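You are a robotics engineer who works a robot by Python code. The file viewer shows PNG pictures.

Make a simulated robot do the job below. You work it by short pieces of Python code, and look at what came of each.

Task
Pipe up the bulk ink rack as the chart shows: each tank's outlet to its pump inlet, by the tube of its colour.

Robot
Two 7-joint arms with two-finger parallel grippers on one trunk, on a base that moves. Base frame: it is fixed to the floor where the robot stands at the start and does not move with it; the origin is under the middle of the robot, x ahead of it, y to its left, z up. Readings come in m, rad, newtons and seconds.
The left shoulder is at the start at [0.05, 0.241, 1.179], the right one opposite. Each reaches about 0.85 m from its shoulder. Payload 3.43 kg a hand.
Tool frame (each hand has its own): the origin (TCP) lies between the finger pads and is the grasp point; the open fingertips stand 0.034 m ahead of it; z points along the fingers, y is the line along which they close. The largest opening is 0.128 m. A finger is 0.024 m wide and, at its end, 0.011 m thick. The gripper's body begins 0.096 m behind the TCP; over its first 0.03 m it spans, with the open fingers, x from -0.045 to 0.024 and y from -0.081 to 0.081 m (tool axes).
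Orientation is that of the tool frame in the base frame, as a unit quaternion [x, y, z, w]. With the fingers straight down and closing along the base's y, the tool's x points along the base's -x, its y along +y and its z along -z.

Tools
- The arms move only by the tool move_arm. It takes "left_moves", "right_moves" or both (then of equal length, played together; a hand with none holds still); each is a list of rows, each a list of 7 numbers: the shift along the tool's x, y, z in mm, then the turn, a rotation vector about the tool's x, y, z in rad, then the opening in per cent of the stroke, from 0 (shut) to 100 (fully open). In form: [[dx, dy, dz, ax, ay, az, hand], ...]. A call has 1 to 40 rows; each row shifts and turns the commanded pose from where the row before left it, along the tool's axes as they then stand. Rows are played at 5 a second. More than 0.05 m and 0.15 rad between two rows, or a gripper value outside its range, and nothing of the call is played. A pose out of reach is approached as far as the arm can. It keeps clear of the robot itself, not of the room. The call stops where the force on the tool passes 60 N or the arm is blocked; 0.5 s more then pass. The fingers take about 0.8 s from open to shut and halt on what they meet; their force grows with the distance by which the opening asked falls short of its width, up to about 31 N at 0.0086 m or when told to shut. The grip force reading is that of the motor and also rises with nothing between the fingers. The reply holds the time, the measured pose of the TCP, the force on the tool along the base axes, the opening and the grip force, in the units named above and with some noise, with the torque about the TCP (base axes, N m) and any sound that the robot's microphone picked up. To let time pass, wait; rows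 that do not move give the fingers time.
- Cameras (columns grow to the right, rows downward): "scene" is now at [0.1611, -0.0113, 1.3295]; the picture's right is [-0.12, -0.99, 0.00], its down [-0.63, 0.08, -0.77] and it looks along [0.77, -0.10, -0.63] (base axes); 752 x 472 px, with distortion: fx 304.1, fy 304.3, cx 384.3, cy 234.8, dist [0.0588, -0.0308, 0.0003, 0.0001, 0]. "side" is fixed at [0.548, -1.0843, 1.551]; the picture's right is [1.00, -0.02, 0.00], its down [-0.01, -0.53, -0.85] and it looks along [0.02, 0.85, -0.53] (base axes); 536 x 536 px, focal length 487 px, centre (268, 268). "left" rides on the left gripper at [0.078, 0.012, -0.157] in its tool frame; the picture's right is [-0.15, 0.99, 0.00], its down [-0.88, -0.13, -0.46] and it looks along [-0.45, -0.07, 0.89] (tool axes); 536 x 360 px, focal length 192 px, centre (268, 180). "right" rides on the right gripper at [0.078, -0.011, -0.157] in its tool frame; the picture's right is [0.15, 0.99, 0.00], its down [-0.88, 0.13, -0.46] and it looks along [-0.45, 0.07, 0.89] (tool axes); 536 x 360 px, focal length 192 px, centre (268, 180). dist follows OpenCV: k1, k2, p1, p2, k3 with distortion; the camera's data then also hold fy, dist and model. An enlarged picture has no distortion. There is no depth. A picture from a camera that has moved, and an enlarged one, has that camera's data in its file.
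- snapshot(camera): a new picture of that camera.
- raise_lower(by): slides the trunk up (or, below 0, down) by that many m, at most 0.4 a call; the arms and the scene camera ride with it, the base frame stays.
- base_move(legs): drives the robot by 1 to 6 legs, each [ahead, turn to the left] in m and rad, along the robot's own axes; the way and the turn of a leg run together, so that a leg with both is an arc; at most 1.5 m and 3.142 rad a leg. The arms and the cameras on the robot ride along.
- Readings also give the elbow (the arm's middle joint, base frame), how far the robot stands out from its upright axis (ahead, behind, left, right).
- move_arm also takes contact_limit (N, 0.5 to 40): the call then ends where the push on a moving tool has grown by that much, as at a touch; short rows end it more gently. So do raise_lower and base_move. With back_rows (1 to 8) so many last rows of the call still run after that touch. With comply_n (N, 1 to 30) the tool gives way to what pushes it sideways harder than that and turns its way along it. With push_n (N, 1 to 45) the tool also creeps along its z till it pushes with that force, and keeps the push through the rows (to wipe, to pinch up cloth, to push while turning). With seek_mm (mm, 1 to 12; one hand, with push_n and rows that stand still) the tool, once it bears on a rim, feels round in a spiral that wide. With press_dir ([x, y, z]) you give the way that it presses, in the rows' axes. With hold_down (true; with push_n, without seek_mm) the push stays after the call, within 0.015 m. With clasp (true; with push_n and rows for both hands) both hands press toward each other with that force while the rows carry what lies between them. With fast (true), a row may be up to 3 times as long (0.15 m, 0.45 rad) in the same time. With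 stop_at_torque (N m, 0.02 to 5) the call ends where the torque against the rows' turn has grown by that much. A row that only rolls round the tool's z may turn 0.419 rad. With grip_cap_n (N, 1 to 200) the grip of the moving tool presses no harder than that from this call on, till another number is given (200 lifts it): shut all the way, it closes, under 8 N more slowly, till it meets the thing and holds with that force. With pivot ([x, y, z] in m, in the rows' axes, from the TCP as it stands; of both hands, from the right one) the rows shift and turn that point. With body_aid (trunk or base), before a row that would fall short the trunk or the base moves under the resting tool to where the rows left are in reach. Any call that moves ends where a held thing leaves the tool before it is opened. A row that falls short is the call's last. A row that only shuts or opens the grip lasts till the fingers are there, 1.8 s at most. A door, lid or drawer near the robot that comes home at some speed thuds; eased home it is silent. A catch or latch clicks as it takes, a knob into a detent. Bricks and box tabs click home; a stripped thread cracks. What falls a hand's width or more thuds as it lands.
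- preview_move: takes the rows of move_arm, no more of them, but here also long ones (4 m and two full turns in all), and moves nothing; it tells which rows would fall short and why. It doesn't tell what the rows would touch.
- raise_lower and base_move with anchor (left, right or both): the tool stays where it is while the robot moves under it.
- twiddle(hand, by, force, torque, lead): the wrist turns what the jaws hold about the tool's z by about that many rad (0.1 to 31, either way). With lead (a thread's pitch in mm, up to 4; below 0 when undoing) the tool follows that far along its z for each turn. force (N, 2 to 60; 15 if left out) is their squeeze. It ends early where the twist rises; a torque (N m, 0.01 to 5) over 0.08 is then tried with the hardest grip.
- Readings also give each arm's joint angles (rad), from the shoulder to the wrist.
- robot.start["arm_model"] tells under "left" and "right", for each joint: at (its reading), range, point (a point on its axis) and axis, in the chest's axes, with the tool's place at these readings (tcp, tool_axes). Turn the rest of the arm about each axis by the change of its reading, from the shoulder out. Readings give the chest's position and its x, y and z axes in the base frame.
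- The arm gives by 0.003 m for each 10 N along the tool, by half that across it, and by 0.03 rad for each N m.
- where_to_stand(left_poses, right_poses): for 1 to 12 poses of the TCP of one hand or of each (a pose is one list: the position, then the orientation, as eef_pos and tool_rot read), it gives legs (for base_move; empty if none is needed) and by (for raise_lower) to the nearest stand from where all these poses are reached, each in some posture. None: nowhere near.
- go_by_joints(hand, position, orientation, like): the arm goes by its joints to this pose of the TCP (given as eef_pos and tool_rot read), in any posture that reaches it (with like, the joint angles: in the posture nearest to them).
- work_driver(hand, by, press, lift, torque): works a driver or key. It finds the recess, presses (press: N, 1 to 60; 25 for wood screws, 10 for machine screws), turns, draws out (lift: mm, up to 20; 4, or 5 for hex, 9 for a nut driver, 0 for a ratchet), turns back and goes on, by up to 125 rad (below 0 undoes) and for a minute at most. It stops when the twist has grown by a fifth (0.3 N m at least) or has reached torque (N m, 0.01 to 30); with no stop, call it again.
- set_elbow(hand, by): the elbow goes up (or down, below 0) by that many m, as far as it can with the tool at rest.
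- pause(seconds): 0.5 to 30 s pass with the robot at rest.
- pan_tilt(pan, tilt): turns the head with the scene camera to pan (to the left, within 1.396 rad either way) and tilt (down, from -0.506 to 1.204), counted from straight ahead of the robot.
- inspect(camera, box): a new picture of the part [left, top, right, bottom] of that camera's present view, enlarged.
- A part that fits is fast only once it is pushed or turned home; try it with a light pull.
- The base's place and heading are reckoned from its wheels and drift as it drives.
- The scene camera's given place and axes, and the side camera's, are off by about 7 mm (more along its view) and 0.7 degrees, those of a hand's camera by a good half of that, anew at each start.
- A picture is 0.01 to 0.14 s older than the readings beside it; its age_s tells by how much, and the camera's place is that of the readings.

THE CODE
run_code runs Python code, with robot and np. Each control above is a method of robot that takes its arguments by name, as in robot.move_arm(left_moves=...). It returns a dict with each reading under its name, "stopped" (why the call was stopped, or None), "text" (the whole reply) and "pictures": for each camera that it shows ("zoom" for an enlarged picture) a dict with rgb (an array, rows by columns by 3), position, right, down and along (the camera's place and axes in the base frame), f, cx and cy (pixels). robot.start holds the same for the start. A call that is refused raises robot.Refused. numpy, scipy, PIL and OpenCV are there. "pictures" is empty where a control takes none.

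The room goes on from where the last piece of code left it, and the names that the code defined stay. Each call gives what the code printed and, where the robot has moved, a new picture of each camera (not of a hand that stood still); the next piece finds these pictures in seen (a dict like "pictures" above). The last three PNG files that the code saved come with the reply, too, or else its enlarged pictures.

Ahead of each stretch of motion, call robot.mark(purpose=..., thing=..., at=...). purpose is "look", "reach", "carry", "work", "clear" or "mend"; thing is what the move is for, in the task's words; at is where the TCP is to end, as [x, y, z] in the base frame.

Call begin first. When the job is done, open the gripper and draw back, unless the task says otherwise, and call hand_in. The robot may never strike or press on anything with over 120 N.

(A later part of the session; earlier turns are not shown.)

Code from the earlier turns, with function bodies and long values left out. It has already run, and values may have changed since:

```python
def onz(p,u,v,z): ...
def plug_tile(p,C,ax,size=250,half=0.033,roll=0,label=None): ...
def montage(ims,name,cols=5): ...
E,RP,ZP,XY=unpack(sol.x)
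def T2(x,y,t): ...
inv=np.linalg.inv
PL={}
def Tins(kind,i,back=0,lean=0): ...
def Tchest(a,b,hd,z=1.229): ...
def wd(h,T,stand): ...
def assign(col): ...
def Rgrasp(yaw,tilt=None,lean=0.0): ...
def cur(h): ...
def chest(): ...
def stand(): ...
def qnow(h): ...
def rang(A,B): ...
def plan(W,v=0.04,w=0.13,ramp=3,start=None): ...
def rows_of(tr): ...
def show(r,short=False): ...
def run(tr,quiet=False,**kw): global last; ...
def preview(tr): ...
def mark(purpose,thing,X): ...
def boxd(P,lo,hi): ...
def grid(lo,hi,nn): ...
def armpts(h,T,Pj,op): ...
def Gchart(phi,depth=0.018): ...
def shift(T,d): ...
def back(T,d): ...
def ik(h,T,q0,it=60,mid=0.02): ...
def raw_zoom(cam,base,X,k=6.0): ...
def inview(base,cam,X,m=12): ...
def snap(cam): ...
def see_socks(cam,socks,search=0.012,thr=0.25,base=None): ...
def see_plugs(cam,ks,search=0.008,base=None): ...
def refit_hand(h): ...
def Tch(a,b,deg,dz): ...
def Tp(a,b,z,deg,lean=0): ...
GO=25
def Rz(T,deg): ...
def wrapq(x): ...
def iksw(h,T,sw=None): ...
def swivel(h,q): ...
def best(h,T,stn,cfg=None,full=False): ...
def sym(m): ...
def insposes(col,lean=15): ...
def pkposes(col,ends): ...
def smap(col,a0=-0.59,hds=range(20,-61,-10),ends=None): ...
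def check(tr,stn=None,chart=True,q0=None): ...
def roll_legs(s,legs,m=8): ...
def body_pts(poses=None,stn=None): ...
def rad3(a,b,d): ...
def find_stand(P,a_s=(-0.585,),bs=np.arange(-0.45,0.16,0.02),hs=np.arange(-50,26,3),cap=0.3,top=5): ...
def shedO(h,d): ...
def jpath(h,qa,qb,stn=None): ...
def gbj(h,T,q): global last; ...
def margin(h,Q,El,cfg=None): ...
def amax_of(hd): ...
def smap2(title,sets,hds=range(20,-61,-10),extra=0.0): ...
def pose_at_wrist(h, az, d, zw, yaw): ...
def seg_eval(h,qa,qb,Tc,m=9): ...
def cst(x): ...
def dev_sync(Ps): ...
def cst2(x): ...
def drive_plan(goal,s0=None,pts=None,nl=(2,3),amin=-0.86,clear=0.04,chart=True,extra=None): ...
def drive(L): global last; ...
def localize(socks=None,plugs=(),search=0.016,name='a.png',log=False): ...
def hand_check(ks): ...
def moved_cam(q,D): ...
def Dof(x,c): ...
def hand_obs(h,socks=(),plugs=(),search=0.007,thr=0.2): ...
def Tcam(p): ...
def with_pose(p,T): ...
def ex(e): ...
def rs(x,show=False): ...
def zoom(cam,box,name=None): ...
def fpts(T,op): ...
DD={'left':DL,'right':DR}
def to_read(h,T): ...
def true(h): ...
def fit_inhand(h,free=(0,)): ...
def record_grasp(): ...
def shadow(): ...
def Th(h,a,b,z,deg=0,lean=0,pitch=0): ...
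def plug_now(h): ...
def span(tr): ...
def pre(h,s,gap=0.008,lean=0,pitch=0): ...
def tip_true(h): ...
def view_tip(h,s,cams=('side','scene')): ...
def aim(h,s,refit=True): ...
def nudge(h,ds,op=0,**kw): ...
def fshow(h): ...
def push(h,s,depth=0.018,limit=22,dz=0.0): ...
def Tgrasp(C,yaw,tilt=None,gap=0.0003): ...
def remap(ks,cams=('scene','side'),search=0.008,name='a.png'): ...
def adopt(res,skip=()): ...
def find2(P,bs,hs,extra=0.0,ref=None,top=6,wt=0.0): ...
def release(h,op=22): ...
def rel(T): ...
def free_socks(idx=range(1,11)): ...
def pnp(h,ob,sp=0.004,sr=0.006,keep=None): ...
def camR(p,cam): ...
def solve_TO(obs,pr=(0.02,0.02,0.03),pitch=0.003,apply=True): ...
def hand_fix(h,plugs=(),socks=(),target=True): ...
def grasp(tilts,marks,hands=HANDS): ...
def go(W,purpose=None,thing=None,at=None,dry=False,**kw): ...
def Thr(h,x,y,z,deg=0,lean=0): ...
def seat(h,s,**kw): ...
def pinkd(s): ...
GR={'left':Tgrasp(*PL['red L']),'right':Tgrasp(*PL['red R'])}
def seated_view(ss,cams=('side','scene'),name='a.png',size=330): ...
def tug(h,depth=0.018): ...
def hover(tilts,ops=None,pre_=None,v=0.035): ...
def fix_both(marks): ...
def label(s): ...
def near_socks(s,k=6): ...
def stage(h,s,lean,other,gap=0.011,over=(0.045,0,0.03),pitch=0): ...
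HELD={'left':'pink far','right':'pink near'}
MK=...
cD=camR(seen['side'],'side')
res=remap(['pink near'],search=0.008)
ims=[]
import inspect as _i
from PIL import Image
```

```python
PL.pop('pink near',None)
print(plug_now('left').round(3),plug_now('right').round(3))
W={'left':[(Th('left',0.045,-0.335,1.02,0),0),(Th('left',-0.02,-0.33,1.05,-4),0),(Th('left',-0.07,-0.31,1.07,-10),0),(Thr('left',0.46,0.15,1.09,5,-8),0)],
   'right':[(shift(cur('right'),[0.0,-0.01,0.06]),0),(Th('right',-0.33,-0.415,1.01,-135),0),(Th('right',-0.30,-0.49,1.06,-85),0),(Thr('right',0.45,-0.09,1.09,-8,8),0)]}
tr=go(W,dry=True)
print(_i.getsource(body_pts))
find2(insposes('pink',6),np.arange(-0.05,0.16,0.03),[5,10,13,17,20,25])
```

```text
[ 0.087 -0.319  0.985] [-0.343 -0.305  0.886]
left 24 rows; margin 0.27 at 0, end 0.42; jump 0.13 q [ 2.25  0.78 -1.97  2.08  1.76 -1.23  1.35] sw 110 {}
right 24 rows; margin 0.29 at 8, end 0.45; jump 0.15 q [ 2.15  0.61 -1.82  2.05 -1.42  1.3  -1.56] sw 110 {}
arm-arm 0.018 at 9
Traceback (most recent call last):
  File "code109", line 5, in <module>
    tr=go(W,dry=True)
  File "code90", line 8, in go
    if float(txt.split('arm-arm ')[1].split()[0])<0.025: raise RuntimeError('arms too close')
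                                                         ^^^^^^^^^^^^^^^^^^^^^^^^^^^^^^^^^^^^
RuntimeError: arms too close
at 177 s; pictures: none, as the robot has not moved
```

```python
W={'left':[(Th('left',0.06,-0.33,1.01,0),0),(Th('left',0.02,-0.335,1.04,-2),0),(Th('left',-0.05,-0.32,1.07,-8),0),(Thr('left',0.46,0.15,1.09,5,-8),0)],
   'right':[(shift(cur('right'),[0.0,-0.015,0.05]),0),(Th('right',-0.335,-0.43,0.99,-135),0),(Th('right',-0.30,-0.51,1.05,-85),0),(Thr('right',0.45,-0.09,1.09,-8,8),0)]}
tr=go(W,dry=True)
R=find2(insposes('pink',6),np.arange(-0.05,0.16,0.03),[5,10,13,17,20,25])
```

```text
left 24 rows; margin 0.27 at 0, end 0.42; jump 0.10 q [ 2.25  0.78 -1.97  2.08  1.76 -1.23  1.35] sw 110 {}
right 24 rows; margin 0.29 at 10, end 0.45; jump 0.16 q [ 2.15  0.61 -1.82  2.05 -1.42  1.3  -1.56] sw 110 {}
arm-arm 0.059 at 6
boot to boot max 0.397 at 0, end 0.235
preview 24 rows: every row is in reach
[(0.48, -0.598, 0.16, 17), (0.44, -0.604, 0.13, 20), (0.4, -0.59, 0.16, 13), (0.4, -0.598, 0.13, 17), (0.38, -0.604, 0.16, 20), (0.34, -0.604, 0.1, 20)]
at 177 s; pictures: scene, side
```

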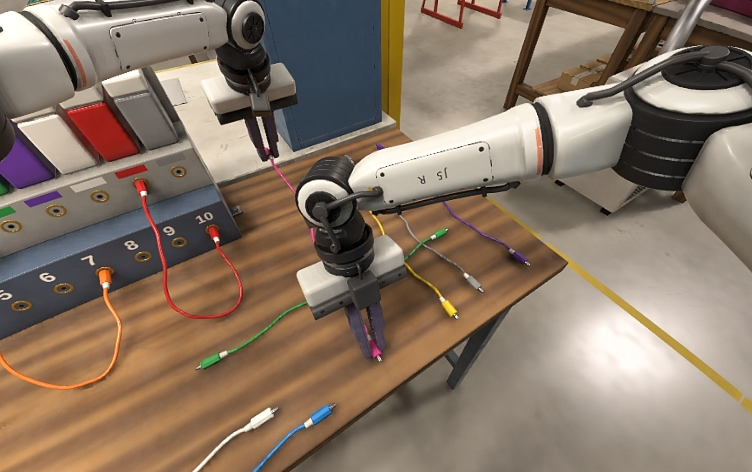

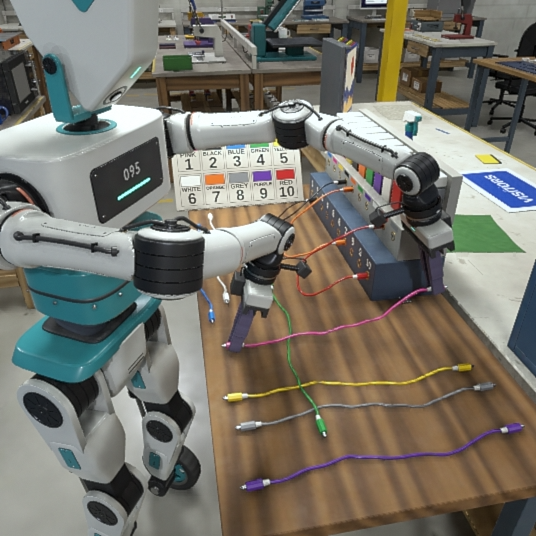

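```python
go(W,'carry','pink tube')
for g in [(-0.595,0.07,15),(-0.598,0.10,17),(-0.598,0.13,17)]:
    print(g,[round(best(h,T,rad3(*g)),2) for h,T in insposes('pink',6)]); L=drive_plan(rad3(*g))
```

```text
left 24 rows; margin 0.27 at 0, end 0.42; jump 0.10 q [ 2.25  0.78 -1.97  2.08  1.76 -1.23  1.35] sw 110 {}
right 24 rows; margin 0.29 at 10, end 0.45; jump 0.16 q [ 2.15  0.61 -1.82  2.05 -1.42  1.3  -1.56] sw 110 {}
arm-arm 0.059 at 6
boot to boot max 0.397 at 0, end 0.235
preview 24 rows: every row is in reach
t 182.4 stopped: None stand [ -0.6238  -0.1466 -31.1761] chest z 1.2274
  left [-0.1634 -0.2474  1.121 ] F [ 1.15   -0.3968 -0.1   ] M [0.0017 0.0099 0.    ] open 0.0125 grip 31.1 q [ 2.06  0.82 -1.74  2.07  1.68 -1.38  1.37] elbow [-0.174  0.111  1.332]
  right [-0.3012 -0.4487  1.1176] F [-0.7402 -0.1794  0.    ] M [ 0.0067  0.0394 -0.02  ] open 0.0127 grip 31.3 q [ 1.93  0.62 -1.58  2.05 -1.52  1.49 -1.54] elbow [-0.579 -0.65   1.321]
(-0.595, 0.07, 15) [np.float64(0.58), np.float64(0.07)]
legs [[-0.278, -0.019], [0.0, 0.822], [0.274, 0.003]] cost 6.0 clear 0.124 a -0.86 -0.595 b -0.15 0.07 hd [-32.  15.]
(-0.598, 0.1, 17) [np.float64(0.53), np.float64(0.29)]
legs [[-0.286, -0.106], [0.0, 0.988], [0.276, -0.041]] cost 6.3 clear 0.086 a -0.86 -0.598 b -0.15 0.1 hd [-37.  19.]
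(-0.598, 0.13, 17) [np.float64(0.53), np.float64(0.4)]
legs [[-0.301, -0.242], [0.0, 1.161], [0.278, -0.078]] cost 6.7 clear 0.060 a -0.86 -0.598 b -0.15 0.13 hd [-45.  21.]
at 182 s; pictures: scene, right, left, side
```

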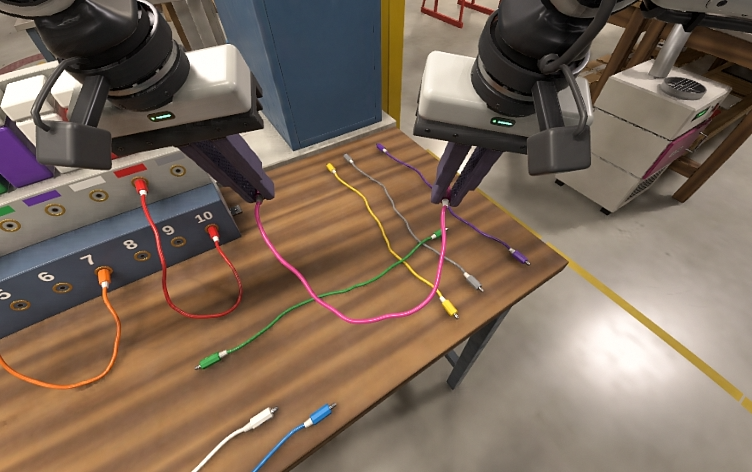

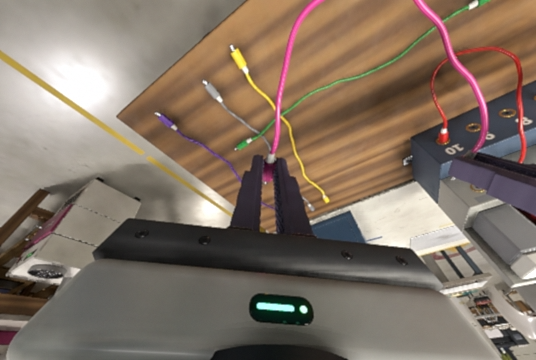

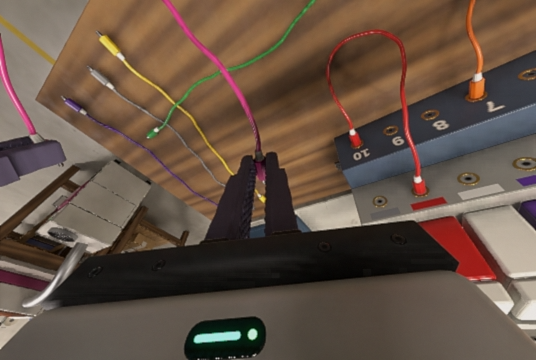

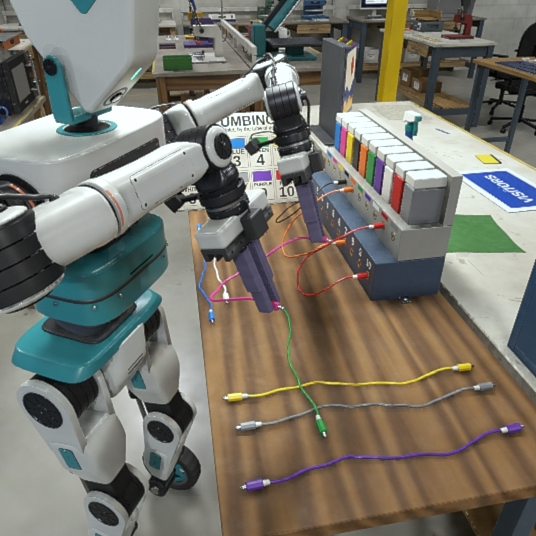

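```python
g=rad3(-0.598,0.10,17); L=drive_plan(g)
mark('carry','pink tube',(T2(*g)@inv(T2(*stand()))@cur('left'))[:3,3])
drive(L)
ob=localize(free_socks(range(1,11)),['blue R','white R','green L','blue L','white L'])
```

```text
legs [[-0.286, -0.106], [0.0, 0.988], [0.276, -0.041]] cost 6.3 clear 0.086 a -0.86 -0.598 b -0.15 0.1 hd [-37.  19.]
t 188.7 stopped: None stand [-0.5893  0.0991 16.8952] chest z 1.2267
  left [-0.2102  0.3747  1.1196] F [ 1.2178  0.6059 -0.1   ] M [-0.0017 -0.0099  0.    ] open 0.0125 grip 30.7 
  right [-0.1522  0.137   1.1186] F [-0.1984 -0.575  -0.1   ] M [-0.0082  0.0115  0.    ] open 0.0127 grip 31.6 
rack shift mm [-0.6 10.3] deg 0.50 pitch -0.0010 n 15 max res 0.6 dropped []
stand [-0.5879  0.0939 16.3967]
at 189 s; pictures: scene, right, left, side, a.png
```

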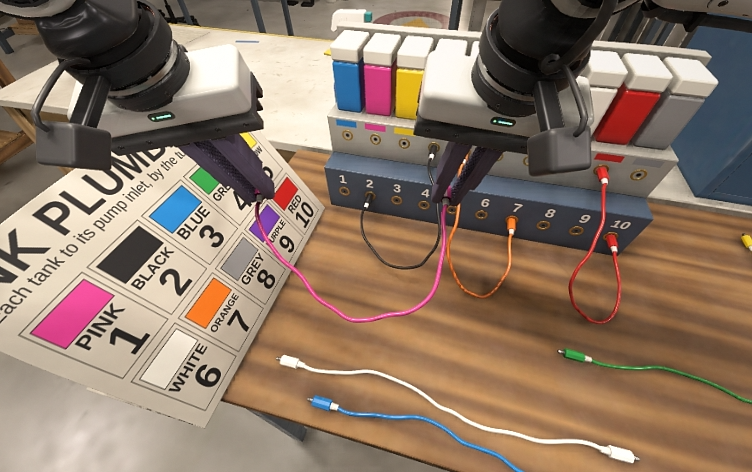

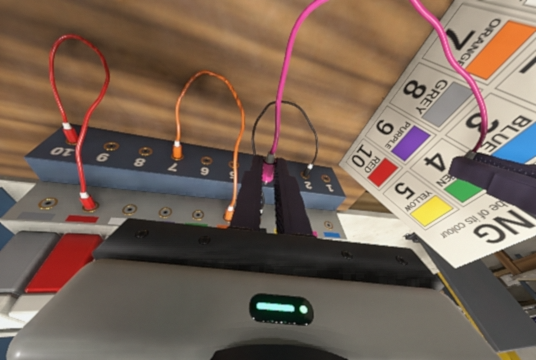

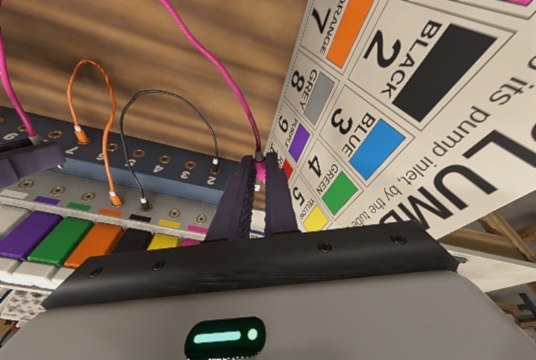

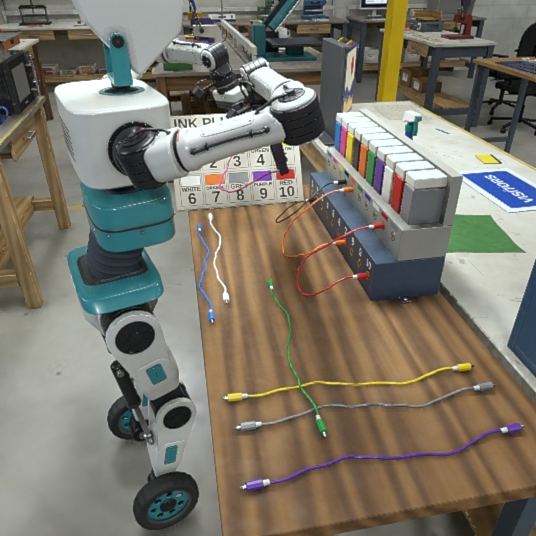

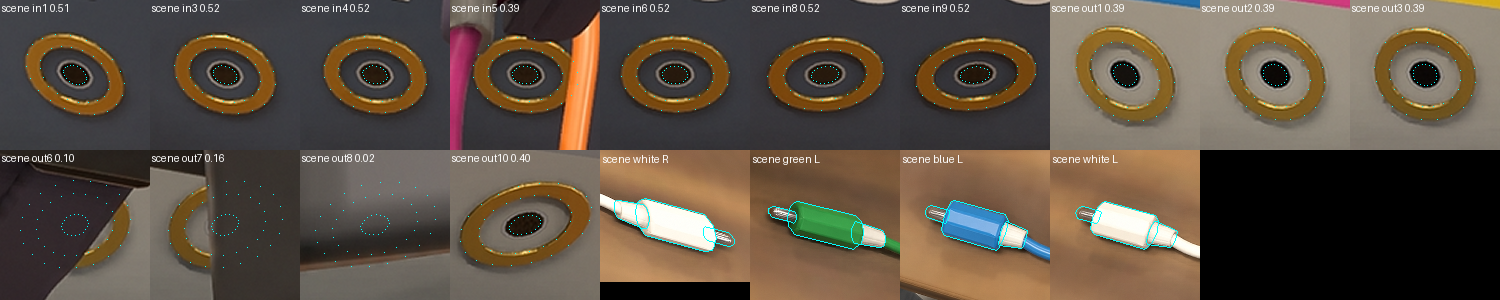

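```python
print(plug_now('left').round(3),plug_now('right').round(3))
other=[(Th('right',-0.115,0.125,1.075,4,10),0),(Th('right',-0.10,0.125,1.07,0,10),0)]
P1=shift(pre('left',('in',1),0.056,-3),[0,0,0.03]);P2=pre('left',('in',1),0.011,-3)
go({'left':[(P1,0),(P2,0)],'right':other},dry=True)
stage('left',('in',1),-3,other)
```

```text
[-0.191  0.368  1.09 ] [-0.137  0.134  1.088]
left 8 rows; margin 0.43 at 0, end 0.67; jump 0.15 q [ 1.62  0.41 -1.78  1.41  1.46 -1.12  0.76] sw 100 {'base': (0.031, 8, 154), 'chart': (0.039, 8, 7)}
right 8 rows; margin 0.43 at 3, end 0.51; jump 0.02 q [ 1.94  0.65 -1.67  1.99 -1.58  1.41 -1.47] sw 100 {}
arm-arm 0.125 at 3
boot to boot max 0.263 at 8, end 0.263
preview 8 rows: every row is in reach
left 10 rows; margin 0.43 at 0, end 0.67; jump 0.12 q [ 1.62  0.41 -1.78  1.41  1.46 -1.12  0.76] sw 100 {'base': (0.031, 10, 154), 'chart': (0.039, 10, 7)}
right 10 rows; margin 0.43 at 3, end 0.51; jump 0.02 q [ 1.94  0.65 -1.67  1.99 -1.58  1.41 -1.47] sw 100 {}
arm-arm 0.124 at 4
boot to boot max 0.263 at 10, end 0.263
preview 10 rows: every row is in reach
t 191.2 stopped: None stand [-0.5874  0.094  16.3967] chest z 1.2253
  left [-0.0484  0.3374  0.96  ] F [ 0.2714 -0.7592 -0.2   ] M [ 0.    0.   -0.01] open 0.0125 grip 31.4 q [ 1.66  0.4  -1.85  1.41  1.51 -1.08  0.77] elbow [-0.36   0.52   1.246]
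  right [-0.1129  0.12    1.1   ] F [-0.2714  0.7592  0.2   ] M [ 0.0313  0.0046 -0.02  ] open 0.0127 grip 31.2 q [ 1.89  0.66 -1.61  2.   -1.6   1.46 -1.48] elbow [-0.19  -0.219  1.305]
left true minus read: mm [ 0.6 -0.  -1.8] +- [1.6 1.  1.5] mrad [-1.  0.  2.] used ['in3', 'in4', 'in5', 'in6'] max res 0.2 dropped []
left tip minus socket mm [-10.2  -0.1   0.1] axis [1.    0.003 0.003]
at 191 s; pictures: scene, right, left, side, a.png
```

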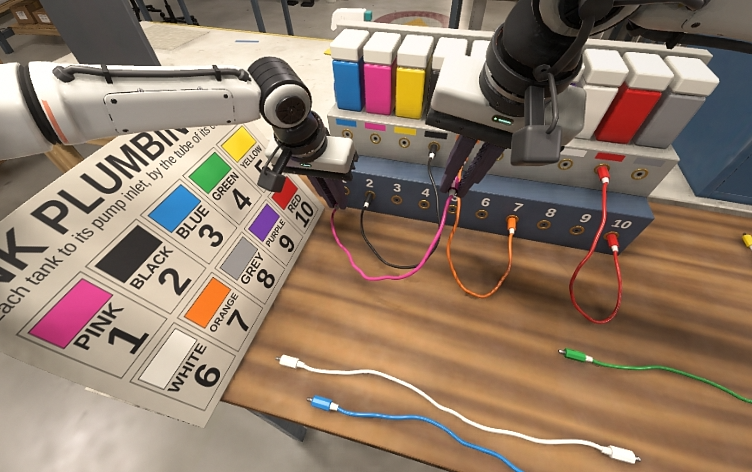

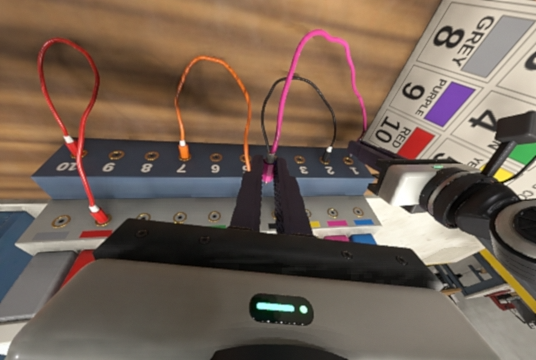

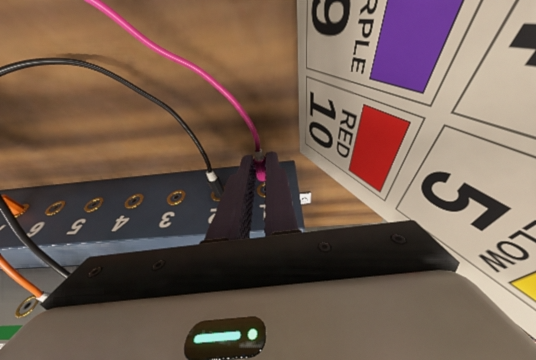

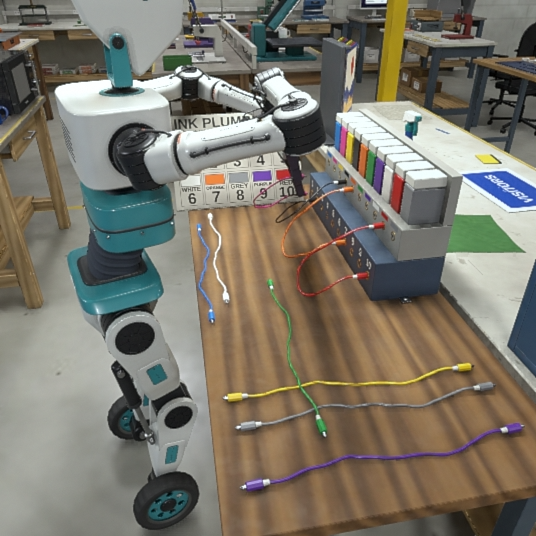

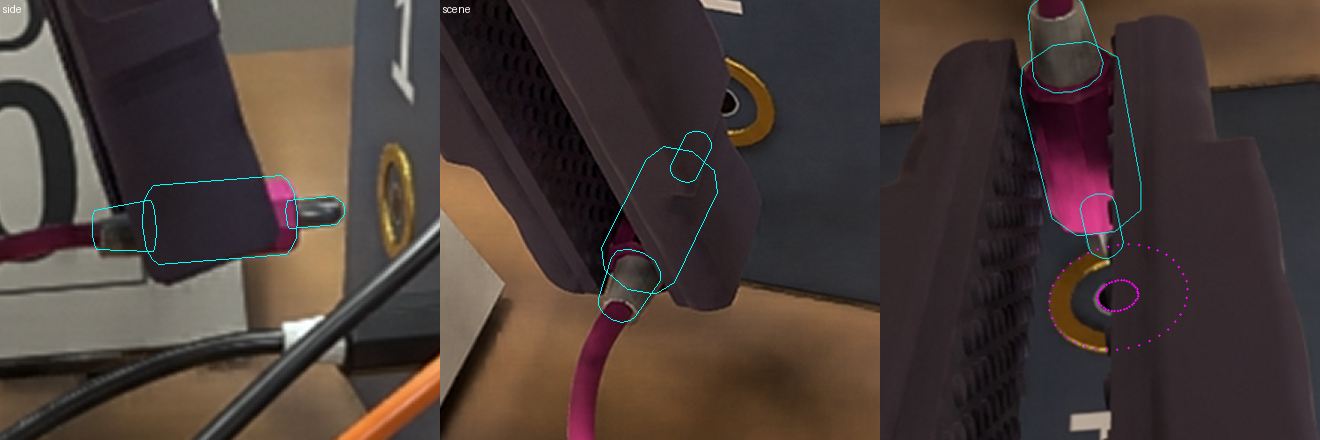

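```python
seat('left',('in',1),depth=0.0185)
GL=Tgrasp(*PL['blue L'],tilt=np.radians(18)); GRr=Tgrasp(*PL['blue R'],tilt=np.radians(18))
s=stand()
for d in (0.08,0.10,0.13,0.16,0.19):
  for dh in (0,-0.15,-0.3):
    st=roll_legs(s,np.array([[-d,dh]]),1)[-1]
    print(d,dh,st.round(3),[round(best(h,shift(T,[0,0,dz]),st),2) for h,T in (('left',GL),('right',GRr)) for dz in (0,0.08)])
```

```text
t 193.4 None F [-16.5   1.2   3.1] tip [ 9.6  1.5 -2.2] heard: snap
t 194.3 None F [ 2.8  1.7 -2.3] tip [11.3  0.5 -0.2] heard: None
0.08 0 [-0.664  0.072  0.287] [np.float64(0.01), np.float64(0.14), -1, -1]
0.08 -0.15 [-0.666  0.078  0.137] [np.float64(-1.0), np.float64(0.14), np.float64(0.0), -1]
0.08 -0.3 [-0.667  0.084 -0.013] [np.float64(0.1), np.float64(0.07), np.float64(0.13), np.float64(0.07)]
0.1 0 [-0.684  0.066  0.287] [np.float64(0.05), np.float64(0.19), -1, -1]
0.1 -0.15 [-0.685  0.074  0.137] [np.float64(0.0), np.float64(0.13), np.float64(0.07), np.float64(0.01)]
0.1 -0.3 [-0.686  0.081 -0.013] [np.float64(0.03), np.float64(0.05), np.float64(0.19), np.float64(0.14)]
0.13 0 [-0.712  0.058  0.287] [np.float64(0.12), np.float64(0.24), np.float64(0.05), -1]
0.13 -0.15 [-0.715  0.067  0.137] [np.float64(0.03), np.float64(0.17), np.float64(0.17), np.float64(0.12)]
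0.13 -0.3 [-0.716  0.077 -0.013] [np.float64(-1.0), np.float64(0.07), np.float64(0.3), np.float64(0.25)]
0.16 0 [-0.741  0.049  0.287] [np.float64(0.2), np.float64(0.29), np.float64(0.15), np.float64(0.1)]
0.16 -0.15 [-0.744  0.061  0.137] [np.float64(0.11), np.float64(0.19), np.float64(0.28), np.float64(0.23)]
0.16 -0.3 [-0.746  0.073 -0.013] [np.float64(0.02), np.float64(0.11), np.float64(0.41), np.float64(0.37)]
0.19 0 [-0.77   0.041  0.287] [np.float64(0.28), np.float64(0.33), np.float64(0.25), np.float64(0.21)]
0.19 -0.15 [-0.773  0.055  0.137] [np.float64(0.18), np.float64(0.25), np.float64(0.39), np.float64(0.34)]
0.19 -0.3 [-0.775  0.069 -0.013] [np.float64(0.09), np.float64(0.16), np.float64(0.48), np.float64(0.45)]
at 195 s; pictures: scene, left, side
```

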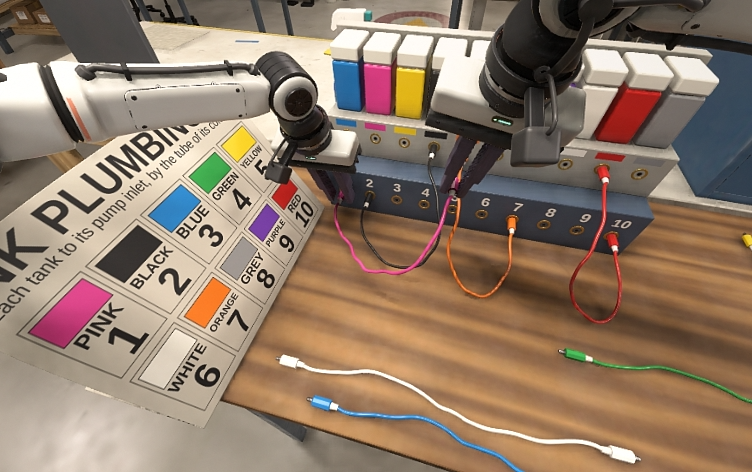

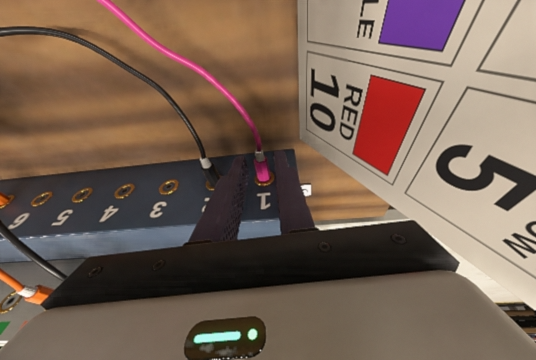

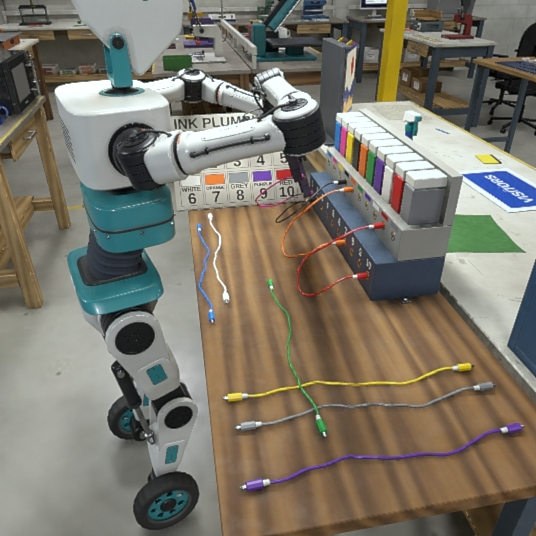

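```python
T=cur('left')
other=[(back(T,0.13),22),(Th('left',-0.235,0.365,1.10,40,0),GO)]
s=('out',2)
P1=shift(pre('right',s,0.066,12),[0,-0.085,0.035]);P2=pre('right',s,0.011,12)
go({'right':[(P1,0),(P2,0)],'left':other},dry=True)
```

```text
right 12 rows; margin 0.40 at 12, end 0.40; jump 0.14 q [ 1.7   0.13 -1.61  1.12 -1.69  1.33 -1.8 ] sw 95 {'upper': (0.03, 12, 154), 'tanks': (0.041, 12, 154)}
left 12 rows; margin 0.31 at 12, end 0.31; jump 0.19 q [ 2.02  0.67 -1.59  2.11  1.69 -1.69  1.82] sw 100 {'base': (0.01, 0, 158), 'chart': (0.038, 0, 7)}
arm-arm 0.035 at 6
preview 12 rows: every row is in reach
at 195 s; pictures: scene, side
```

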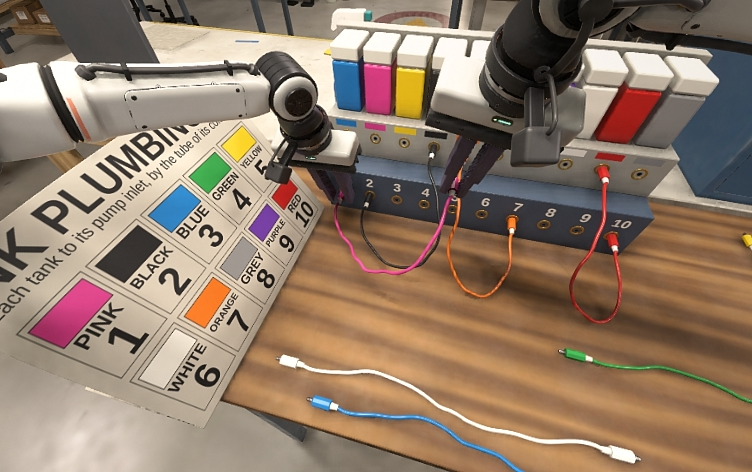

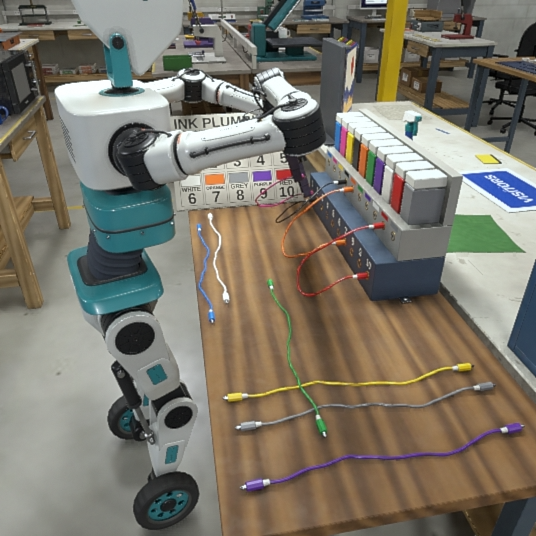

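```python
other=[(back(T,0.14),22),(Th('left',-0.235,0.365,1.10,35,0),GO)]
stage('right',('out',2),12,other,over=(0.07,-0.105,0.04))
```

```text
right 13 rows; margin 0.40 at 13, end 0.40; jump 0.11 q [ 1.7   0.13 -1.61  1.12 -1.69  1.33 -1.8 ] sw 95 {'upper': (0.03, 13, 154), 'tanks': (0.041, 13, 154)}
left 13 rows; margin 0.34 at 13, end 0.34; jump 0.18 q [ 2.03  0.7  -1.6   2.13  1.69 -1.66  1.73] sw 100 {'base': (0.01, 0, 158), 'chart': (0.038, 0, 7)}
arm-arm 0.050 at 8
preview 13 rows: every row is in reach
t 198.2 stopped: None stand [-0.5878  0.0946 16.454 ] chest z 1.2267
  left [-0.2465  0.359   1.1325] F [-0.3239  0.4638  0.5   ] M [-0.033  -0.0144  0.    ] open 0.0321 grip 0.0 q [ 2.16  0.69 -1.75  2.13  1.75 -1.56  1.71] elbow [-0.462  0.577  1.364]
  right [0.0024 0.2723 1.0588] F [-0.0875 -0.4923 -0.2   ] M [-0.0017 -0.0098  0.05  ] open 0.0127 grip 30.3 q [ 1.72  0.12 -1.64  1.12 -1.67  1.31 -1.8 ] elbow [-0.173 -0.055  1.272]
right true minus read: mm [ 0.7  0.2 -0.5] +- [0.5 0.4 0.4] mrad [-0.  1.  0.] used ['out1', 'out3', 'out6', 'in3', 'in4', 'in5', 'in6'] max res 0.2 dropped []
right tip minus socket mm [-10.1  -1.2  -0.2] axis [ 1.    -0.    -0.002]
at 198 s; pictures: scene, right, left, side, a.png
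```

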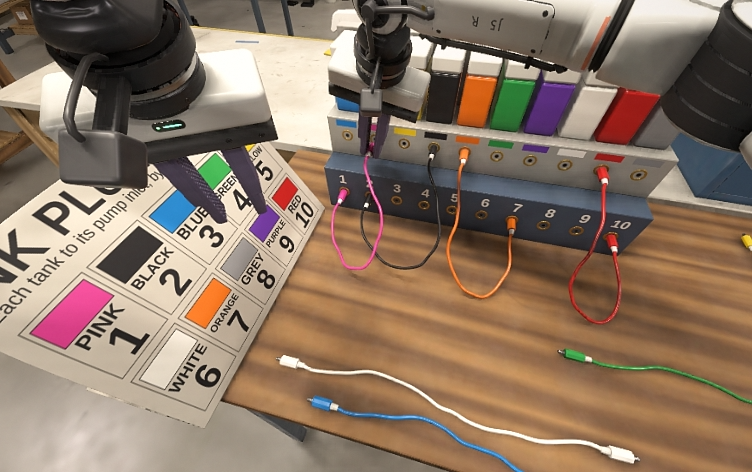

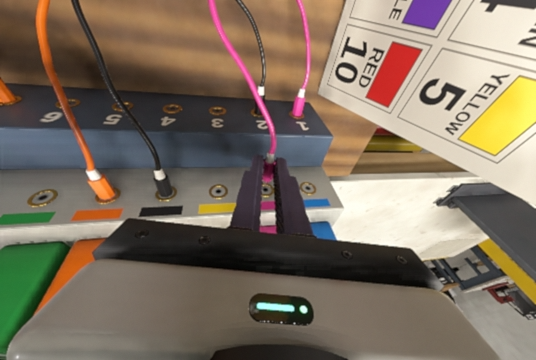

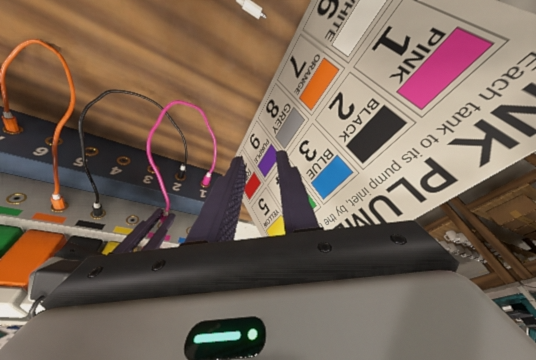

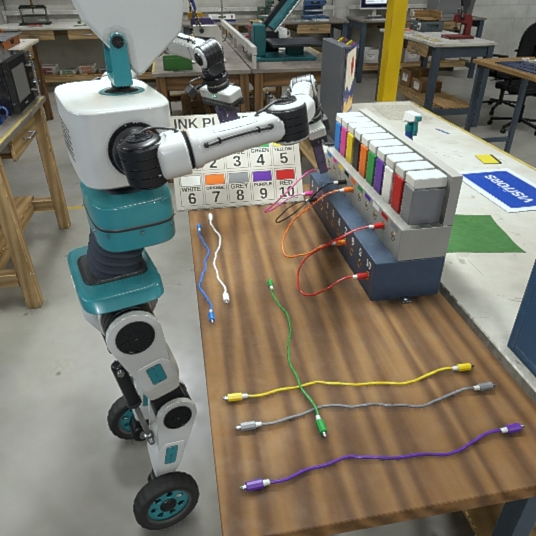

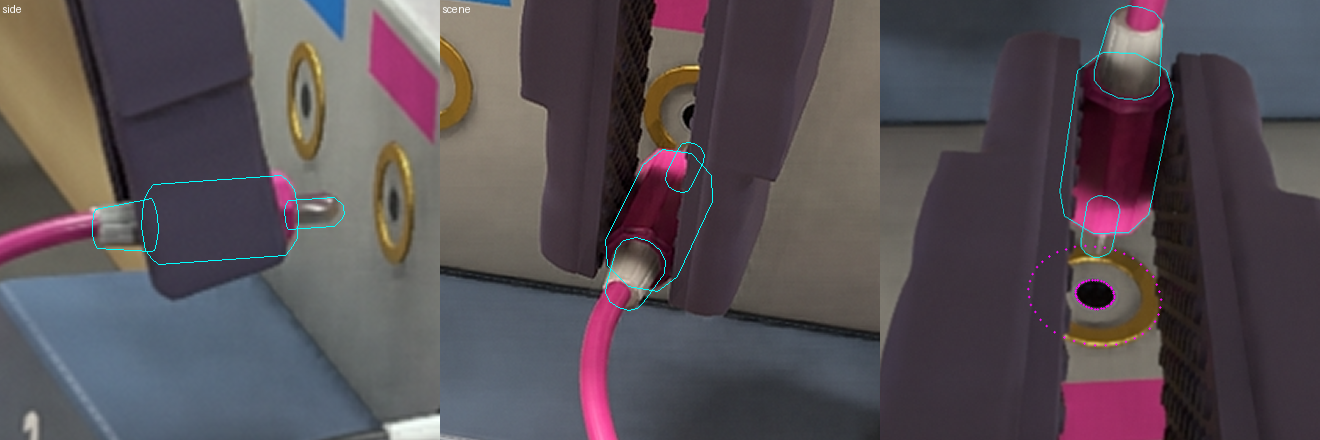

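```python
seat('right',('out',2),depth=0.0185)
T=cur('right')
W={'right':[(back(T,0.07),22),(Thr('right',0.47,-0.04,1.10,-22,5),GO),(Thr('right',0.43,-0.17,1.07,-55,0),GO)]}
go(W,dry=True)
```

```text
t 200.5 None F [-13.2  -3.1  -1.6] tip [11.4  1.3 -2.3] heard: snap
t 201.3 None F [ 2.6 -0.8 -1.7] tip [12.3  1.7 -1.2] heard: None
right 13 rows; margin 0.28 at 13, end 0.28; jump 0.20 q [ 2.    0.55 -1.73  1.95 -1.43  1.72 -0.84] sw 105 {'upper': (0.009, 0, 166), 'tanks': (0.02, 0, 166)}
preview 13 rows: every row is in reach
at 202 s; pictures: scene, right, side
```

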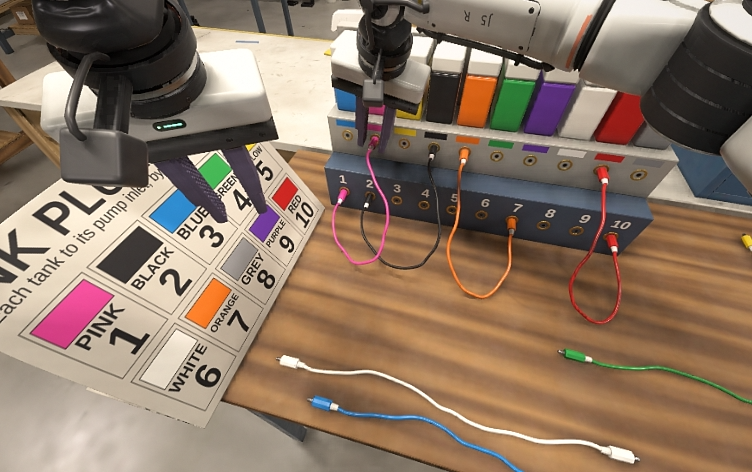

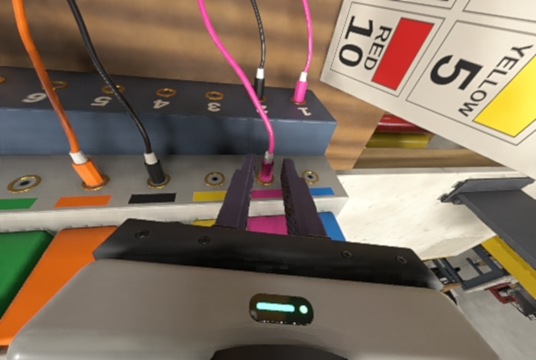

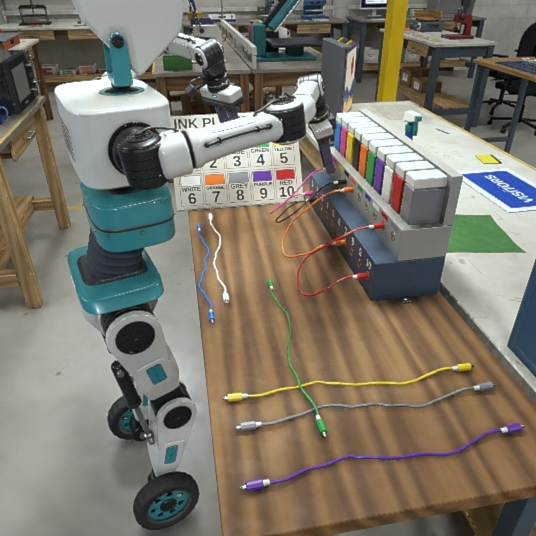

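```python
go(W,'clear','pink tube plug')
mark('reach','blue tube',GL[:3,3])
drive([[-0.19,-0.09]])
ob=localize(free_socks(range(1,11)),['blue R','white R','green L','blue L','white L'],name=None)
res=remap(['blue L','blue R','white L','white R','green L'])
```

```text
right 13 rows; margin 0.28 at 13, end 0.28; jump 0.20 q [ 2.    0.55 -1.73  1.95 -1.43  1.72 -0.84] sw 105 {'upper': (0.009, 0, 166), 'tanks': (0.02, 0, 166)}
preview 13 rows: every row is in reach
t 205.1 stopped: None stand [-0.5878  0.0946 16.454 ] chest z 1.2276
  left [-0.2451  0.3592  1.1316] F [-0.1969  0.035   0.2   ] M [-0.0063  0.0214 -0.02  ] open 0.0321 grip 0.0 q [ 2.16  0.69 -1.75  2.13  1.74 -1.56  1.71] elbow [-0.462  0.577  1.364]
  right [-0.1383  0.0608  1.0987] F [ 0.0175  0.0985 -0.4   ] M [-0.0162  0.0232  0.    ] open 0.0325 grip 0.0 q [ 1.96  0.56 -1.7   1.95 -1.46  1.74 -0.83] elbow [-0.191 -0.196  1.326]
t 206.9 stopped: None stand [-0.778   0.0457 11.6985] chest z 1.228
  left [-0.4112  0.282   1.132 ] F [-0.1794  0.1334 -0.8   ] M [ 0.0365  0.0341 -0.02  ] open 0.0321 grip 0.1 
  right [-0.329  -0.0239  1.0999] F [-0.6717  0.2209  0.3   ] M [-0.0081  0.0116  0.02  ] open 0.0325 grip 0.0 
rack shift mm [-0.8  1.6] deg 0.05 pitch -0.0010 n 12 max res 0.8 dropped []
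stand [-0.7772  0.0448 11.6529]
blue L [('scene', [-0.1, 0.1], np.float64(-0.0)), ('side', [-0.4, 0.2], np.float64(0.1))]
blue R [('scene', [-0.1, 0.2], np.float64(-0.8)), ('side', [0.0, -0.3], np.float64(-0.5))]
white L [('scene', [0.1, -0.0], np.float64(0.1)), ('side', [-0.5, 0.3], np.float64(-0.3))]
white R [('scene', [0.4, -0.8], np.float64(-0.7)), ('side', [0.0, 0.3], np.float64(-0.5))]
green L [('scene', [-0.4, 0.2], np.float64(1.9)), ('side', [0.1, -0.0], np.float64(-0.4))]
at 207 s; pictures: scene, right, left, side, a.png
```

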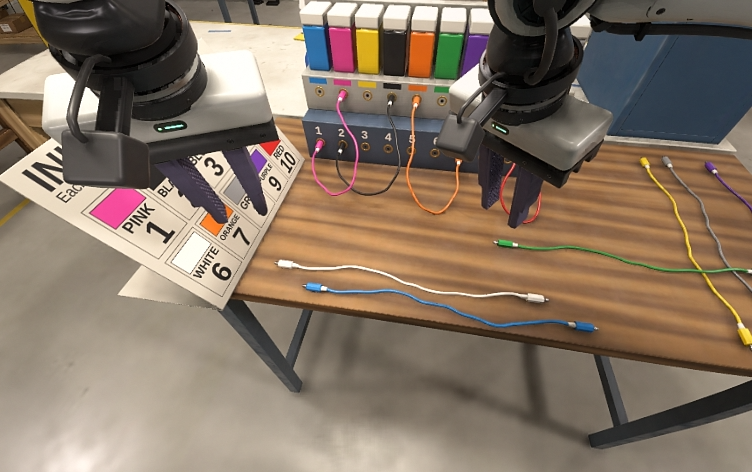

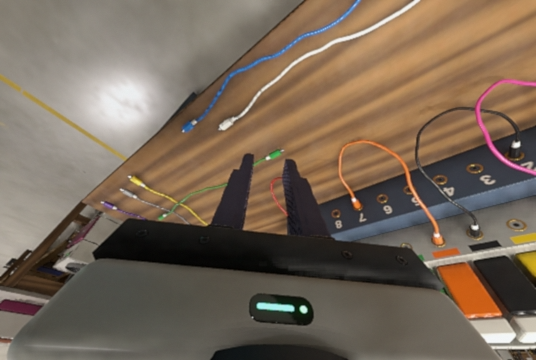

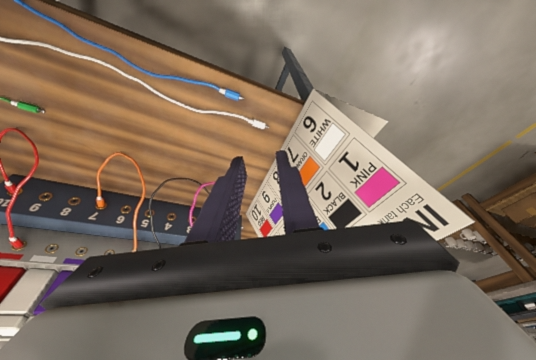

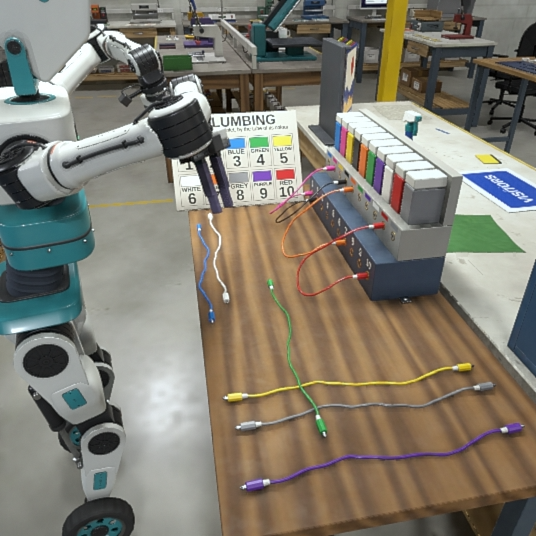

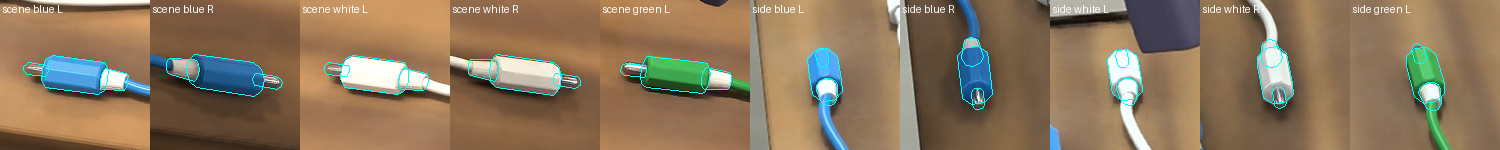

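```python
adopt(res)
HELD.update(left='blue L',right='blue R'); TI={'left':18,'right':18}
MK={'left':(['white L','white R','green L','blue R'],[('in',3),('in',4),('in',6),('out',3),('out',6)]),'right':(['white R','green L','white L','blue L','yellow near'],[('in',6),('in',8),('in',9),('in',4),('out',7)])}
hover(TI)
fix_both(MK)
```

```text
left 13 rows; margin 0.19 at 13, end 0.19; jump 0.13 q [ 1.73  0.26 -1.96  1.71  1.57 -1.51  2.81] sw 110 {}
right 13 rows; margin 0.28 at 1, end 0.33; jump 0.11 q [ 1.92  0.95 -2.21  2.17 -1.66  1.48 -0.19] sw 110 {}
arm-arm 0.084 at 6
preview 13 rows: every row is in reach
t 210.5 stopped: None stand [-0.7777  0.0447 11.6529] chest z 1.2281
  left [-0.3735  0.2292  0.9391] F [-0.0597 -0.9036  0.1   ] M [ 0.0018  0.0098 -0.02  ] open 0.0321 grip 0.0 q [ 1.82  0.22 -2.06  1.72  1.65 -1.41  2.8 ] elbow [-0.488  0.399  1.294]
  right [-0.3725 -0.1887  0.9392] F [-0.2251  0.4465 -0.2   ] M [ 0.0179 -0.0134  0.01  ] open 0.0325 grip 0.0 q [ 1.75  1.   -2.02  2.16 -1.71  1.59 -0.2 ] elbow [-0.452 -0.391  1.253]
left true minus read: mm [  4.5  22.9 -31.3] +- [0.5 1.6 2. ] mrad [  -5.    2. -106.] used ['white L', 'blue L'] max res 1.0 dropped []
   blue L seen minus map mm [0.8 1.1 0. ] deg -10.4
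right true minus read: mm [ 0.8 -0.2  0.9] +- [0.4 0.6 0.7] mrad [-2.  0. -3.] used ['white R', 'green L', 'blue R'] max res 0.9 dropped ['yellow near']
   blue R seen minus map mm [-0.1  0.2  0. ] deg 0.3
at 211 s; pictures: scene, right, left, side, a.png
```

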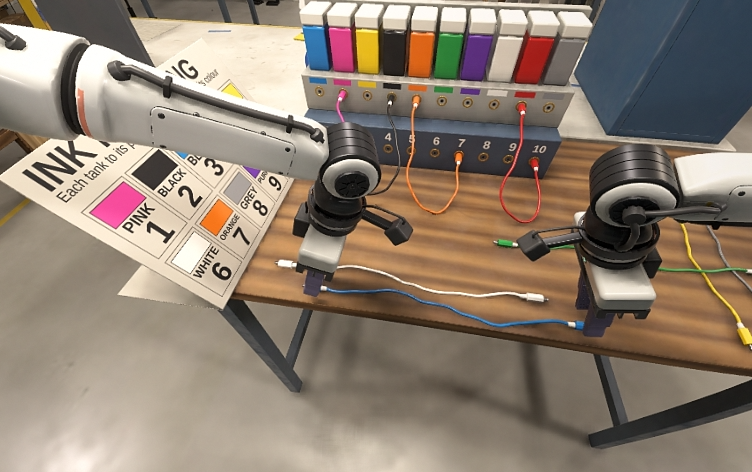

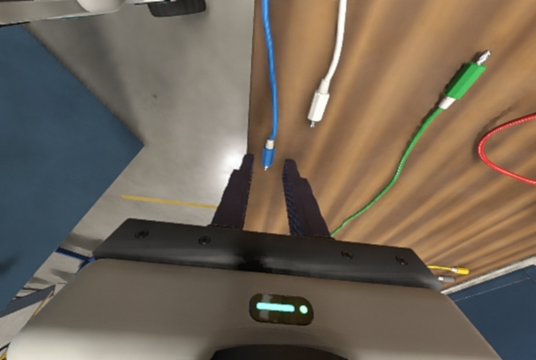

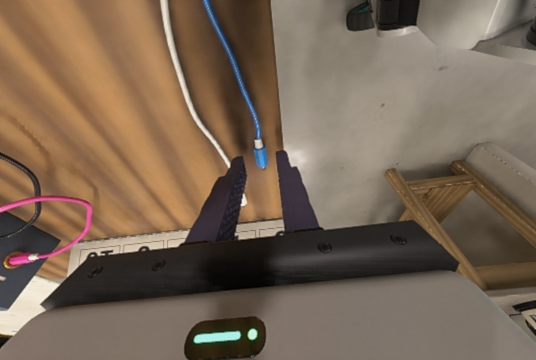

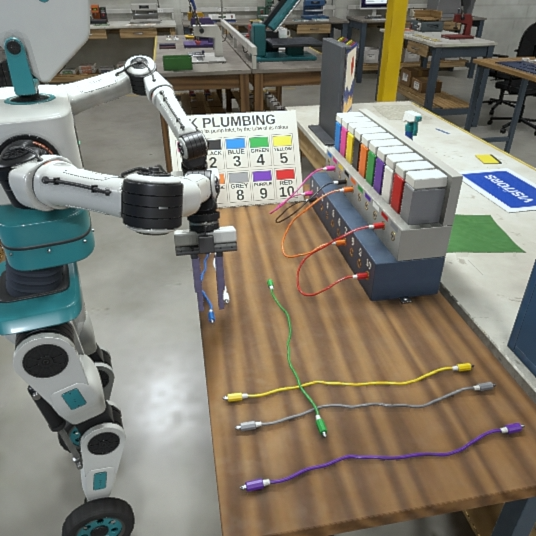

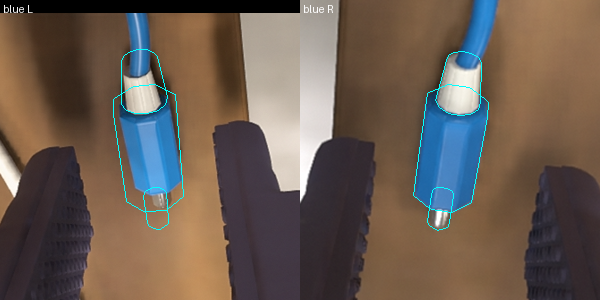

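```python
adopt({'blue L':res['blue L']})
MK['left']=([],[])
DD['left']=np.eye(4) if np.shape(DD['right'])==(4,4) else np.zeros_like(DD['right'])
t=hand_fix('left',['blue L'],[]); montage([t[0]],'a.png')
```

```text
left true minus read: mm [ 0.4 -0.5 -0.3] +- [0.6 2.5 3.2] mrad [-0. -0. -0.] used ['blue L'] max res 0.0 dropped []
   blue L seen minus map mm [-0. -0.  0.] deg -0.6
at 211 s; pictures: a.png
```

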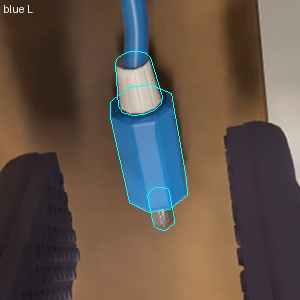

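```python
MK['right']=(['white R','green L'],[])
grasp(TI,MK)
```

```text
plug seen minus map [ 0.5 -0.   0. ]
   left wanted minus true mm [-0.8  0.6 -2. ]
right true minus read: mm [0.6 0.1 0.6] +- [0.6 0.7 1.2] mrad [ 1. -2. -3.] used ['white R', 'green L'] max res 0.2 dropped []
   plug seen minus map [-0.1  0.6  0. ]
   right wanted minus true mm [-0.1 -0.6 -0.2]
left in hand: along 0.4 side 0.0 up 0.0 mm, yaw 0.0 pitch 0.0 deg C [-4.   0.  32.1]
   left opening 0.0128 grip 30.9 F [-0.2, -0.7, 3.5] INH [-3.9  0.  31.8] front margin mm 4.6
right true minus read: mm [-0.6  0.3 -0.2] +- [0.6 0.7 1.2] mrad [ 0. -1. -2.] used ['white R', 'green L'] max res 0.2 dropped []
right in hand: along 0.2 side 0.0 up 0.0 mm, yaw 0.0 pitch 0.0 deg C [-3.7  0.  32.5]
   right opening 0.0126 grip 30.9 F [0.8, -0.4, 0.2] INH [-3.7  0.  32.4] front margin mm 4.6
at 213 s; pictures: scene, right, left, side, a.png
```

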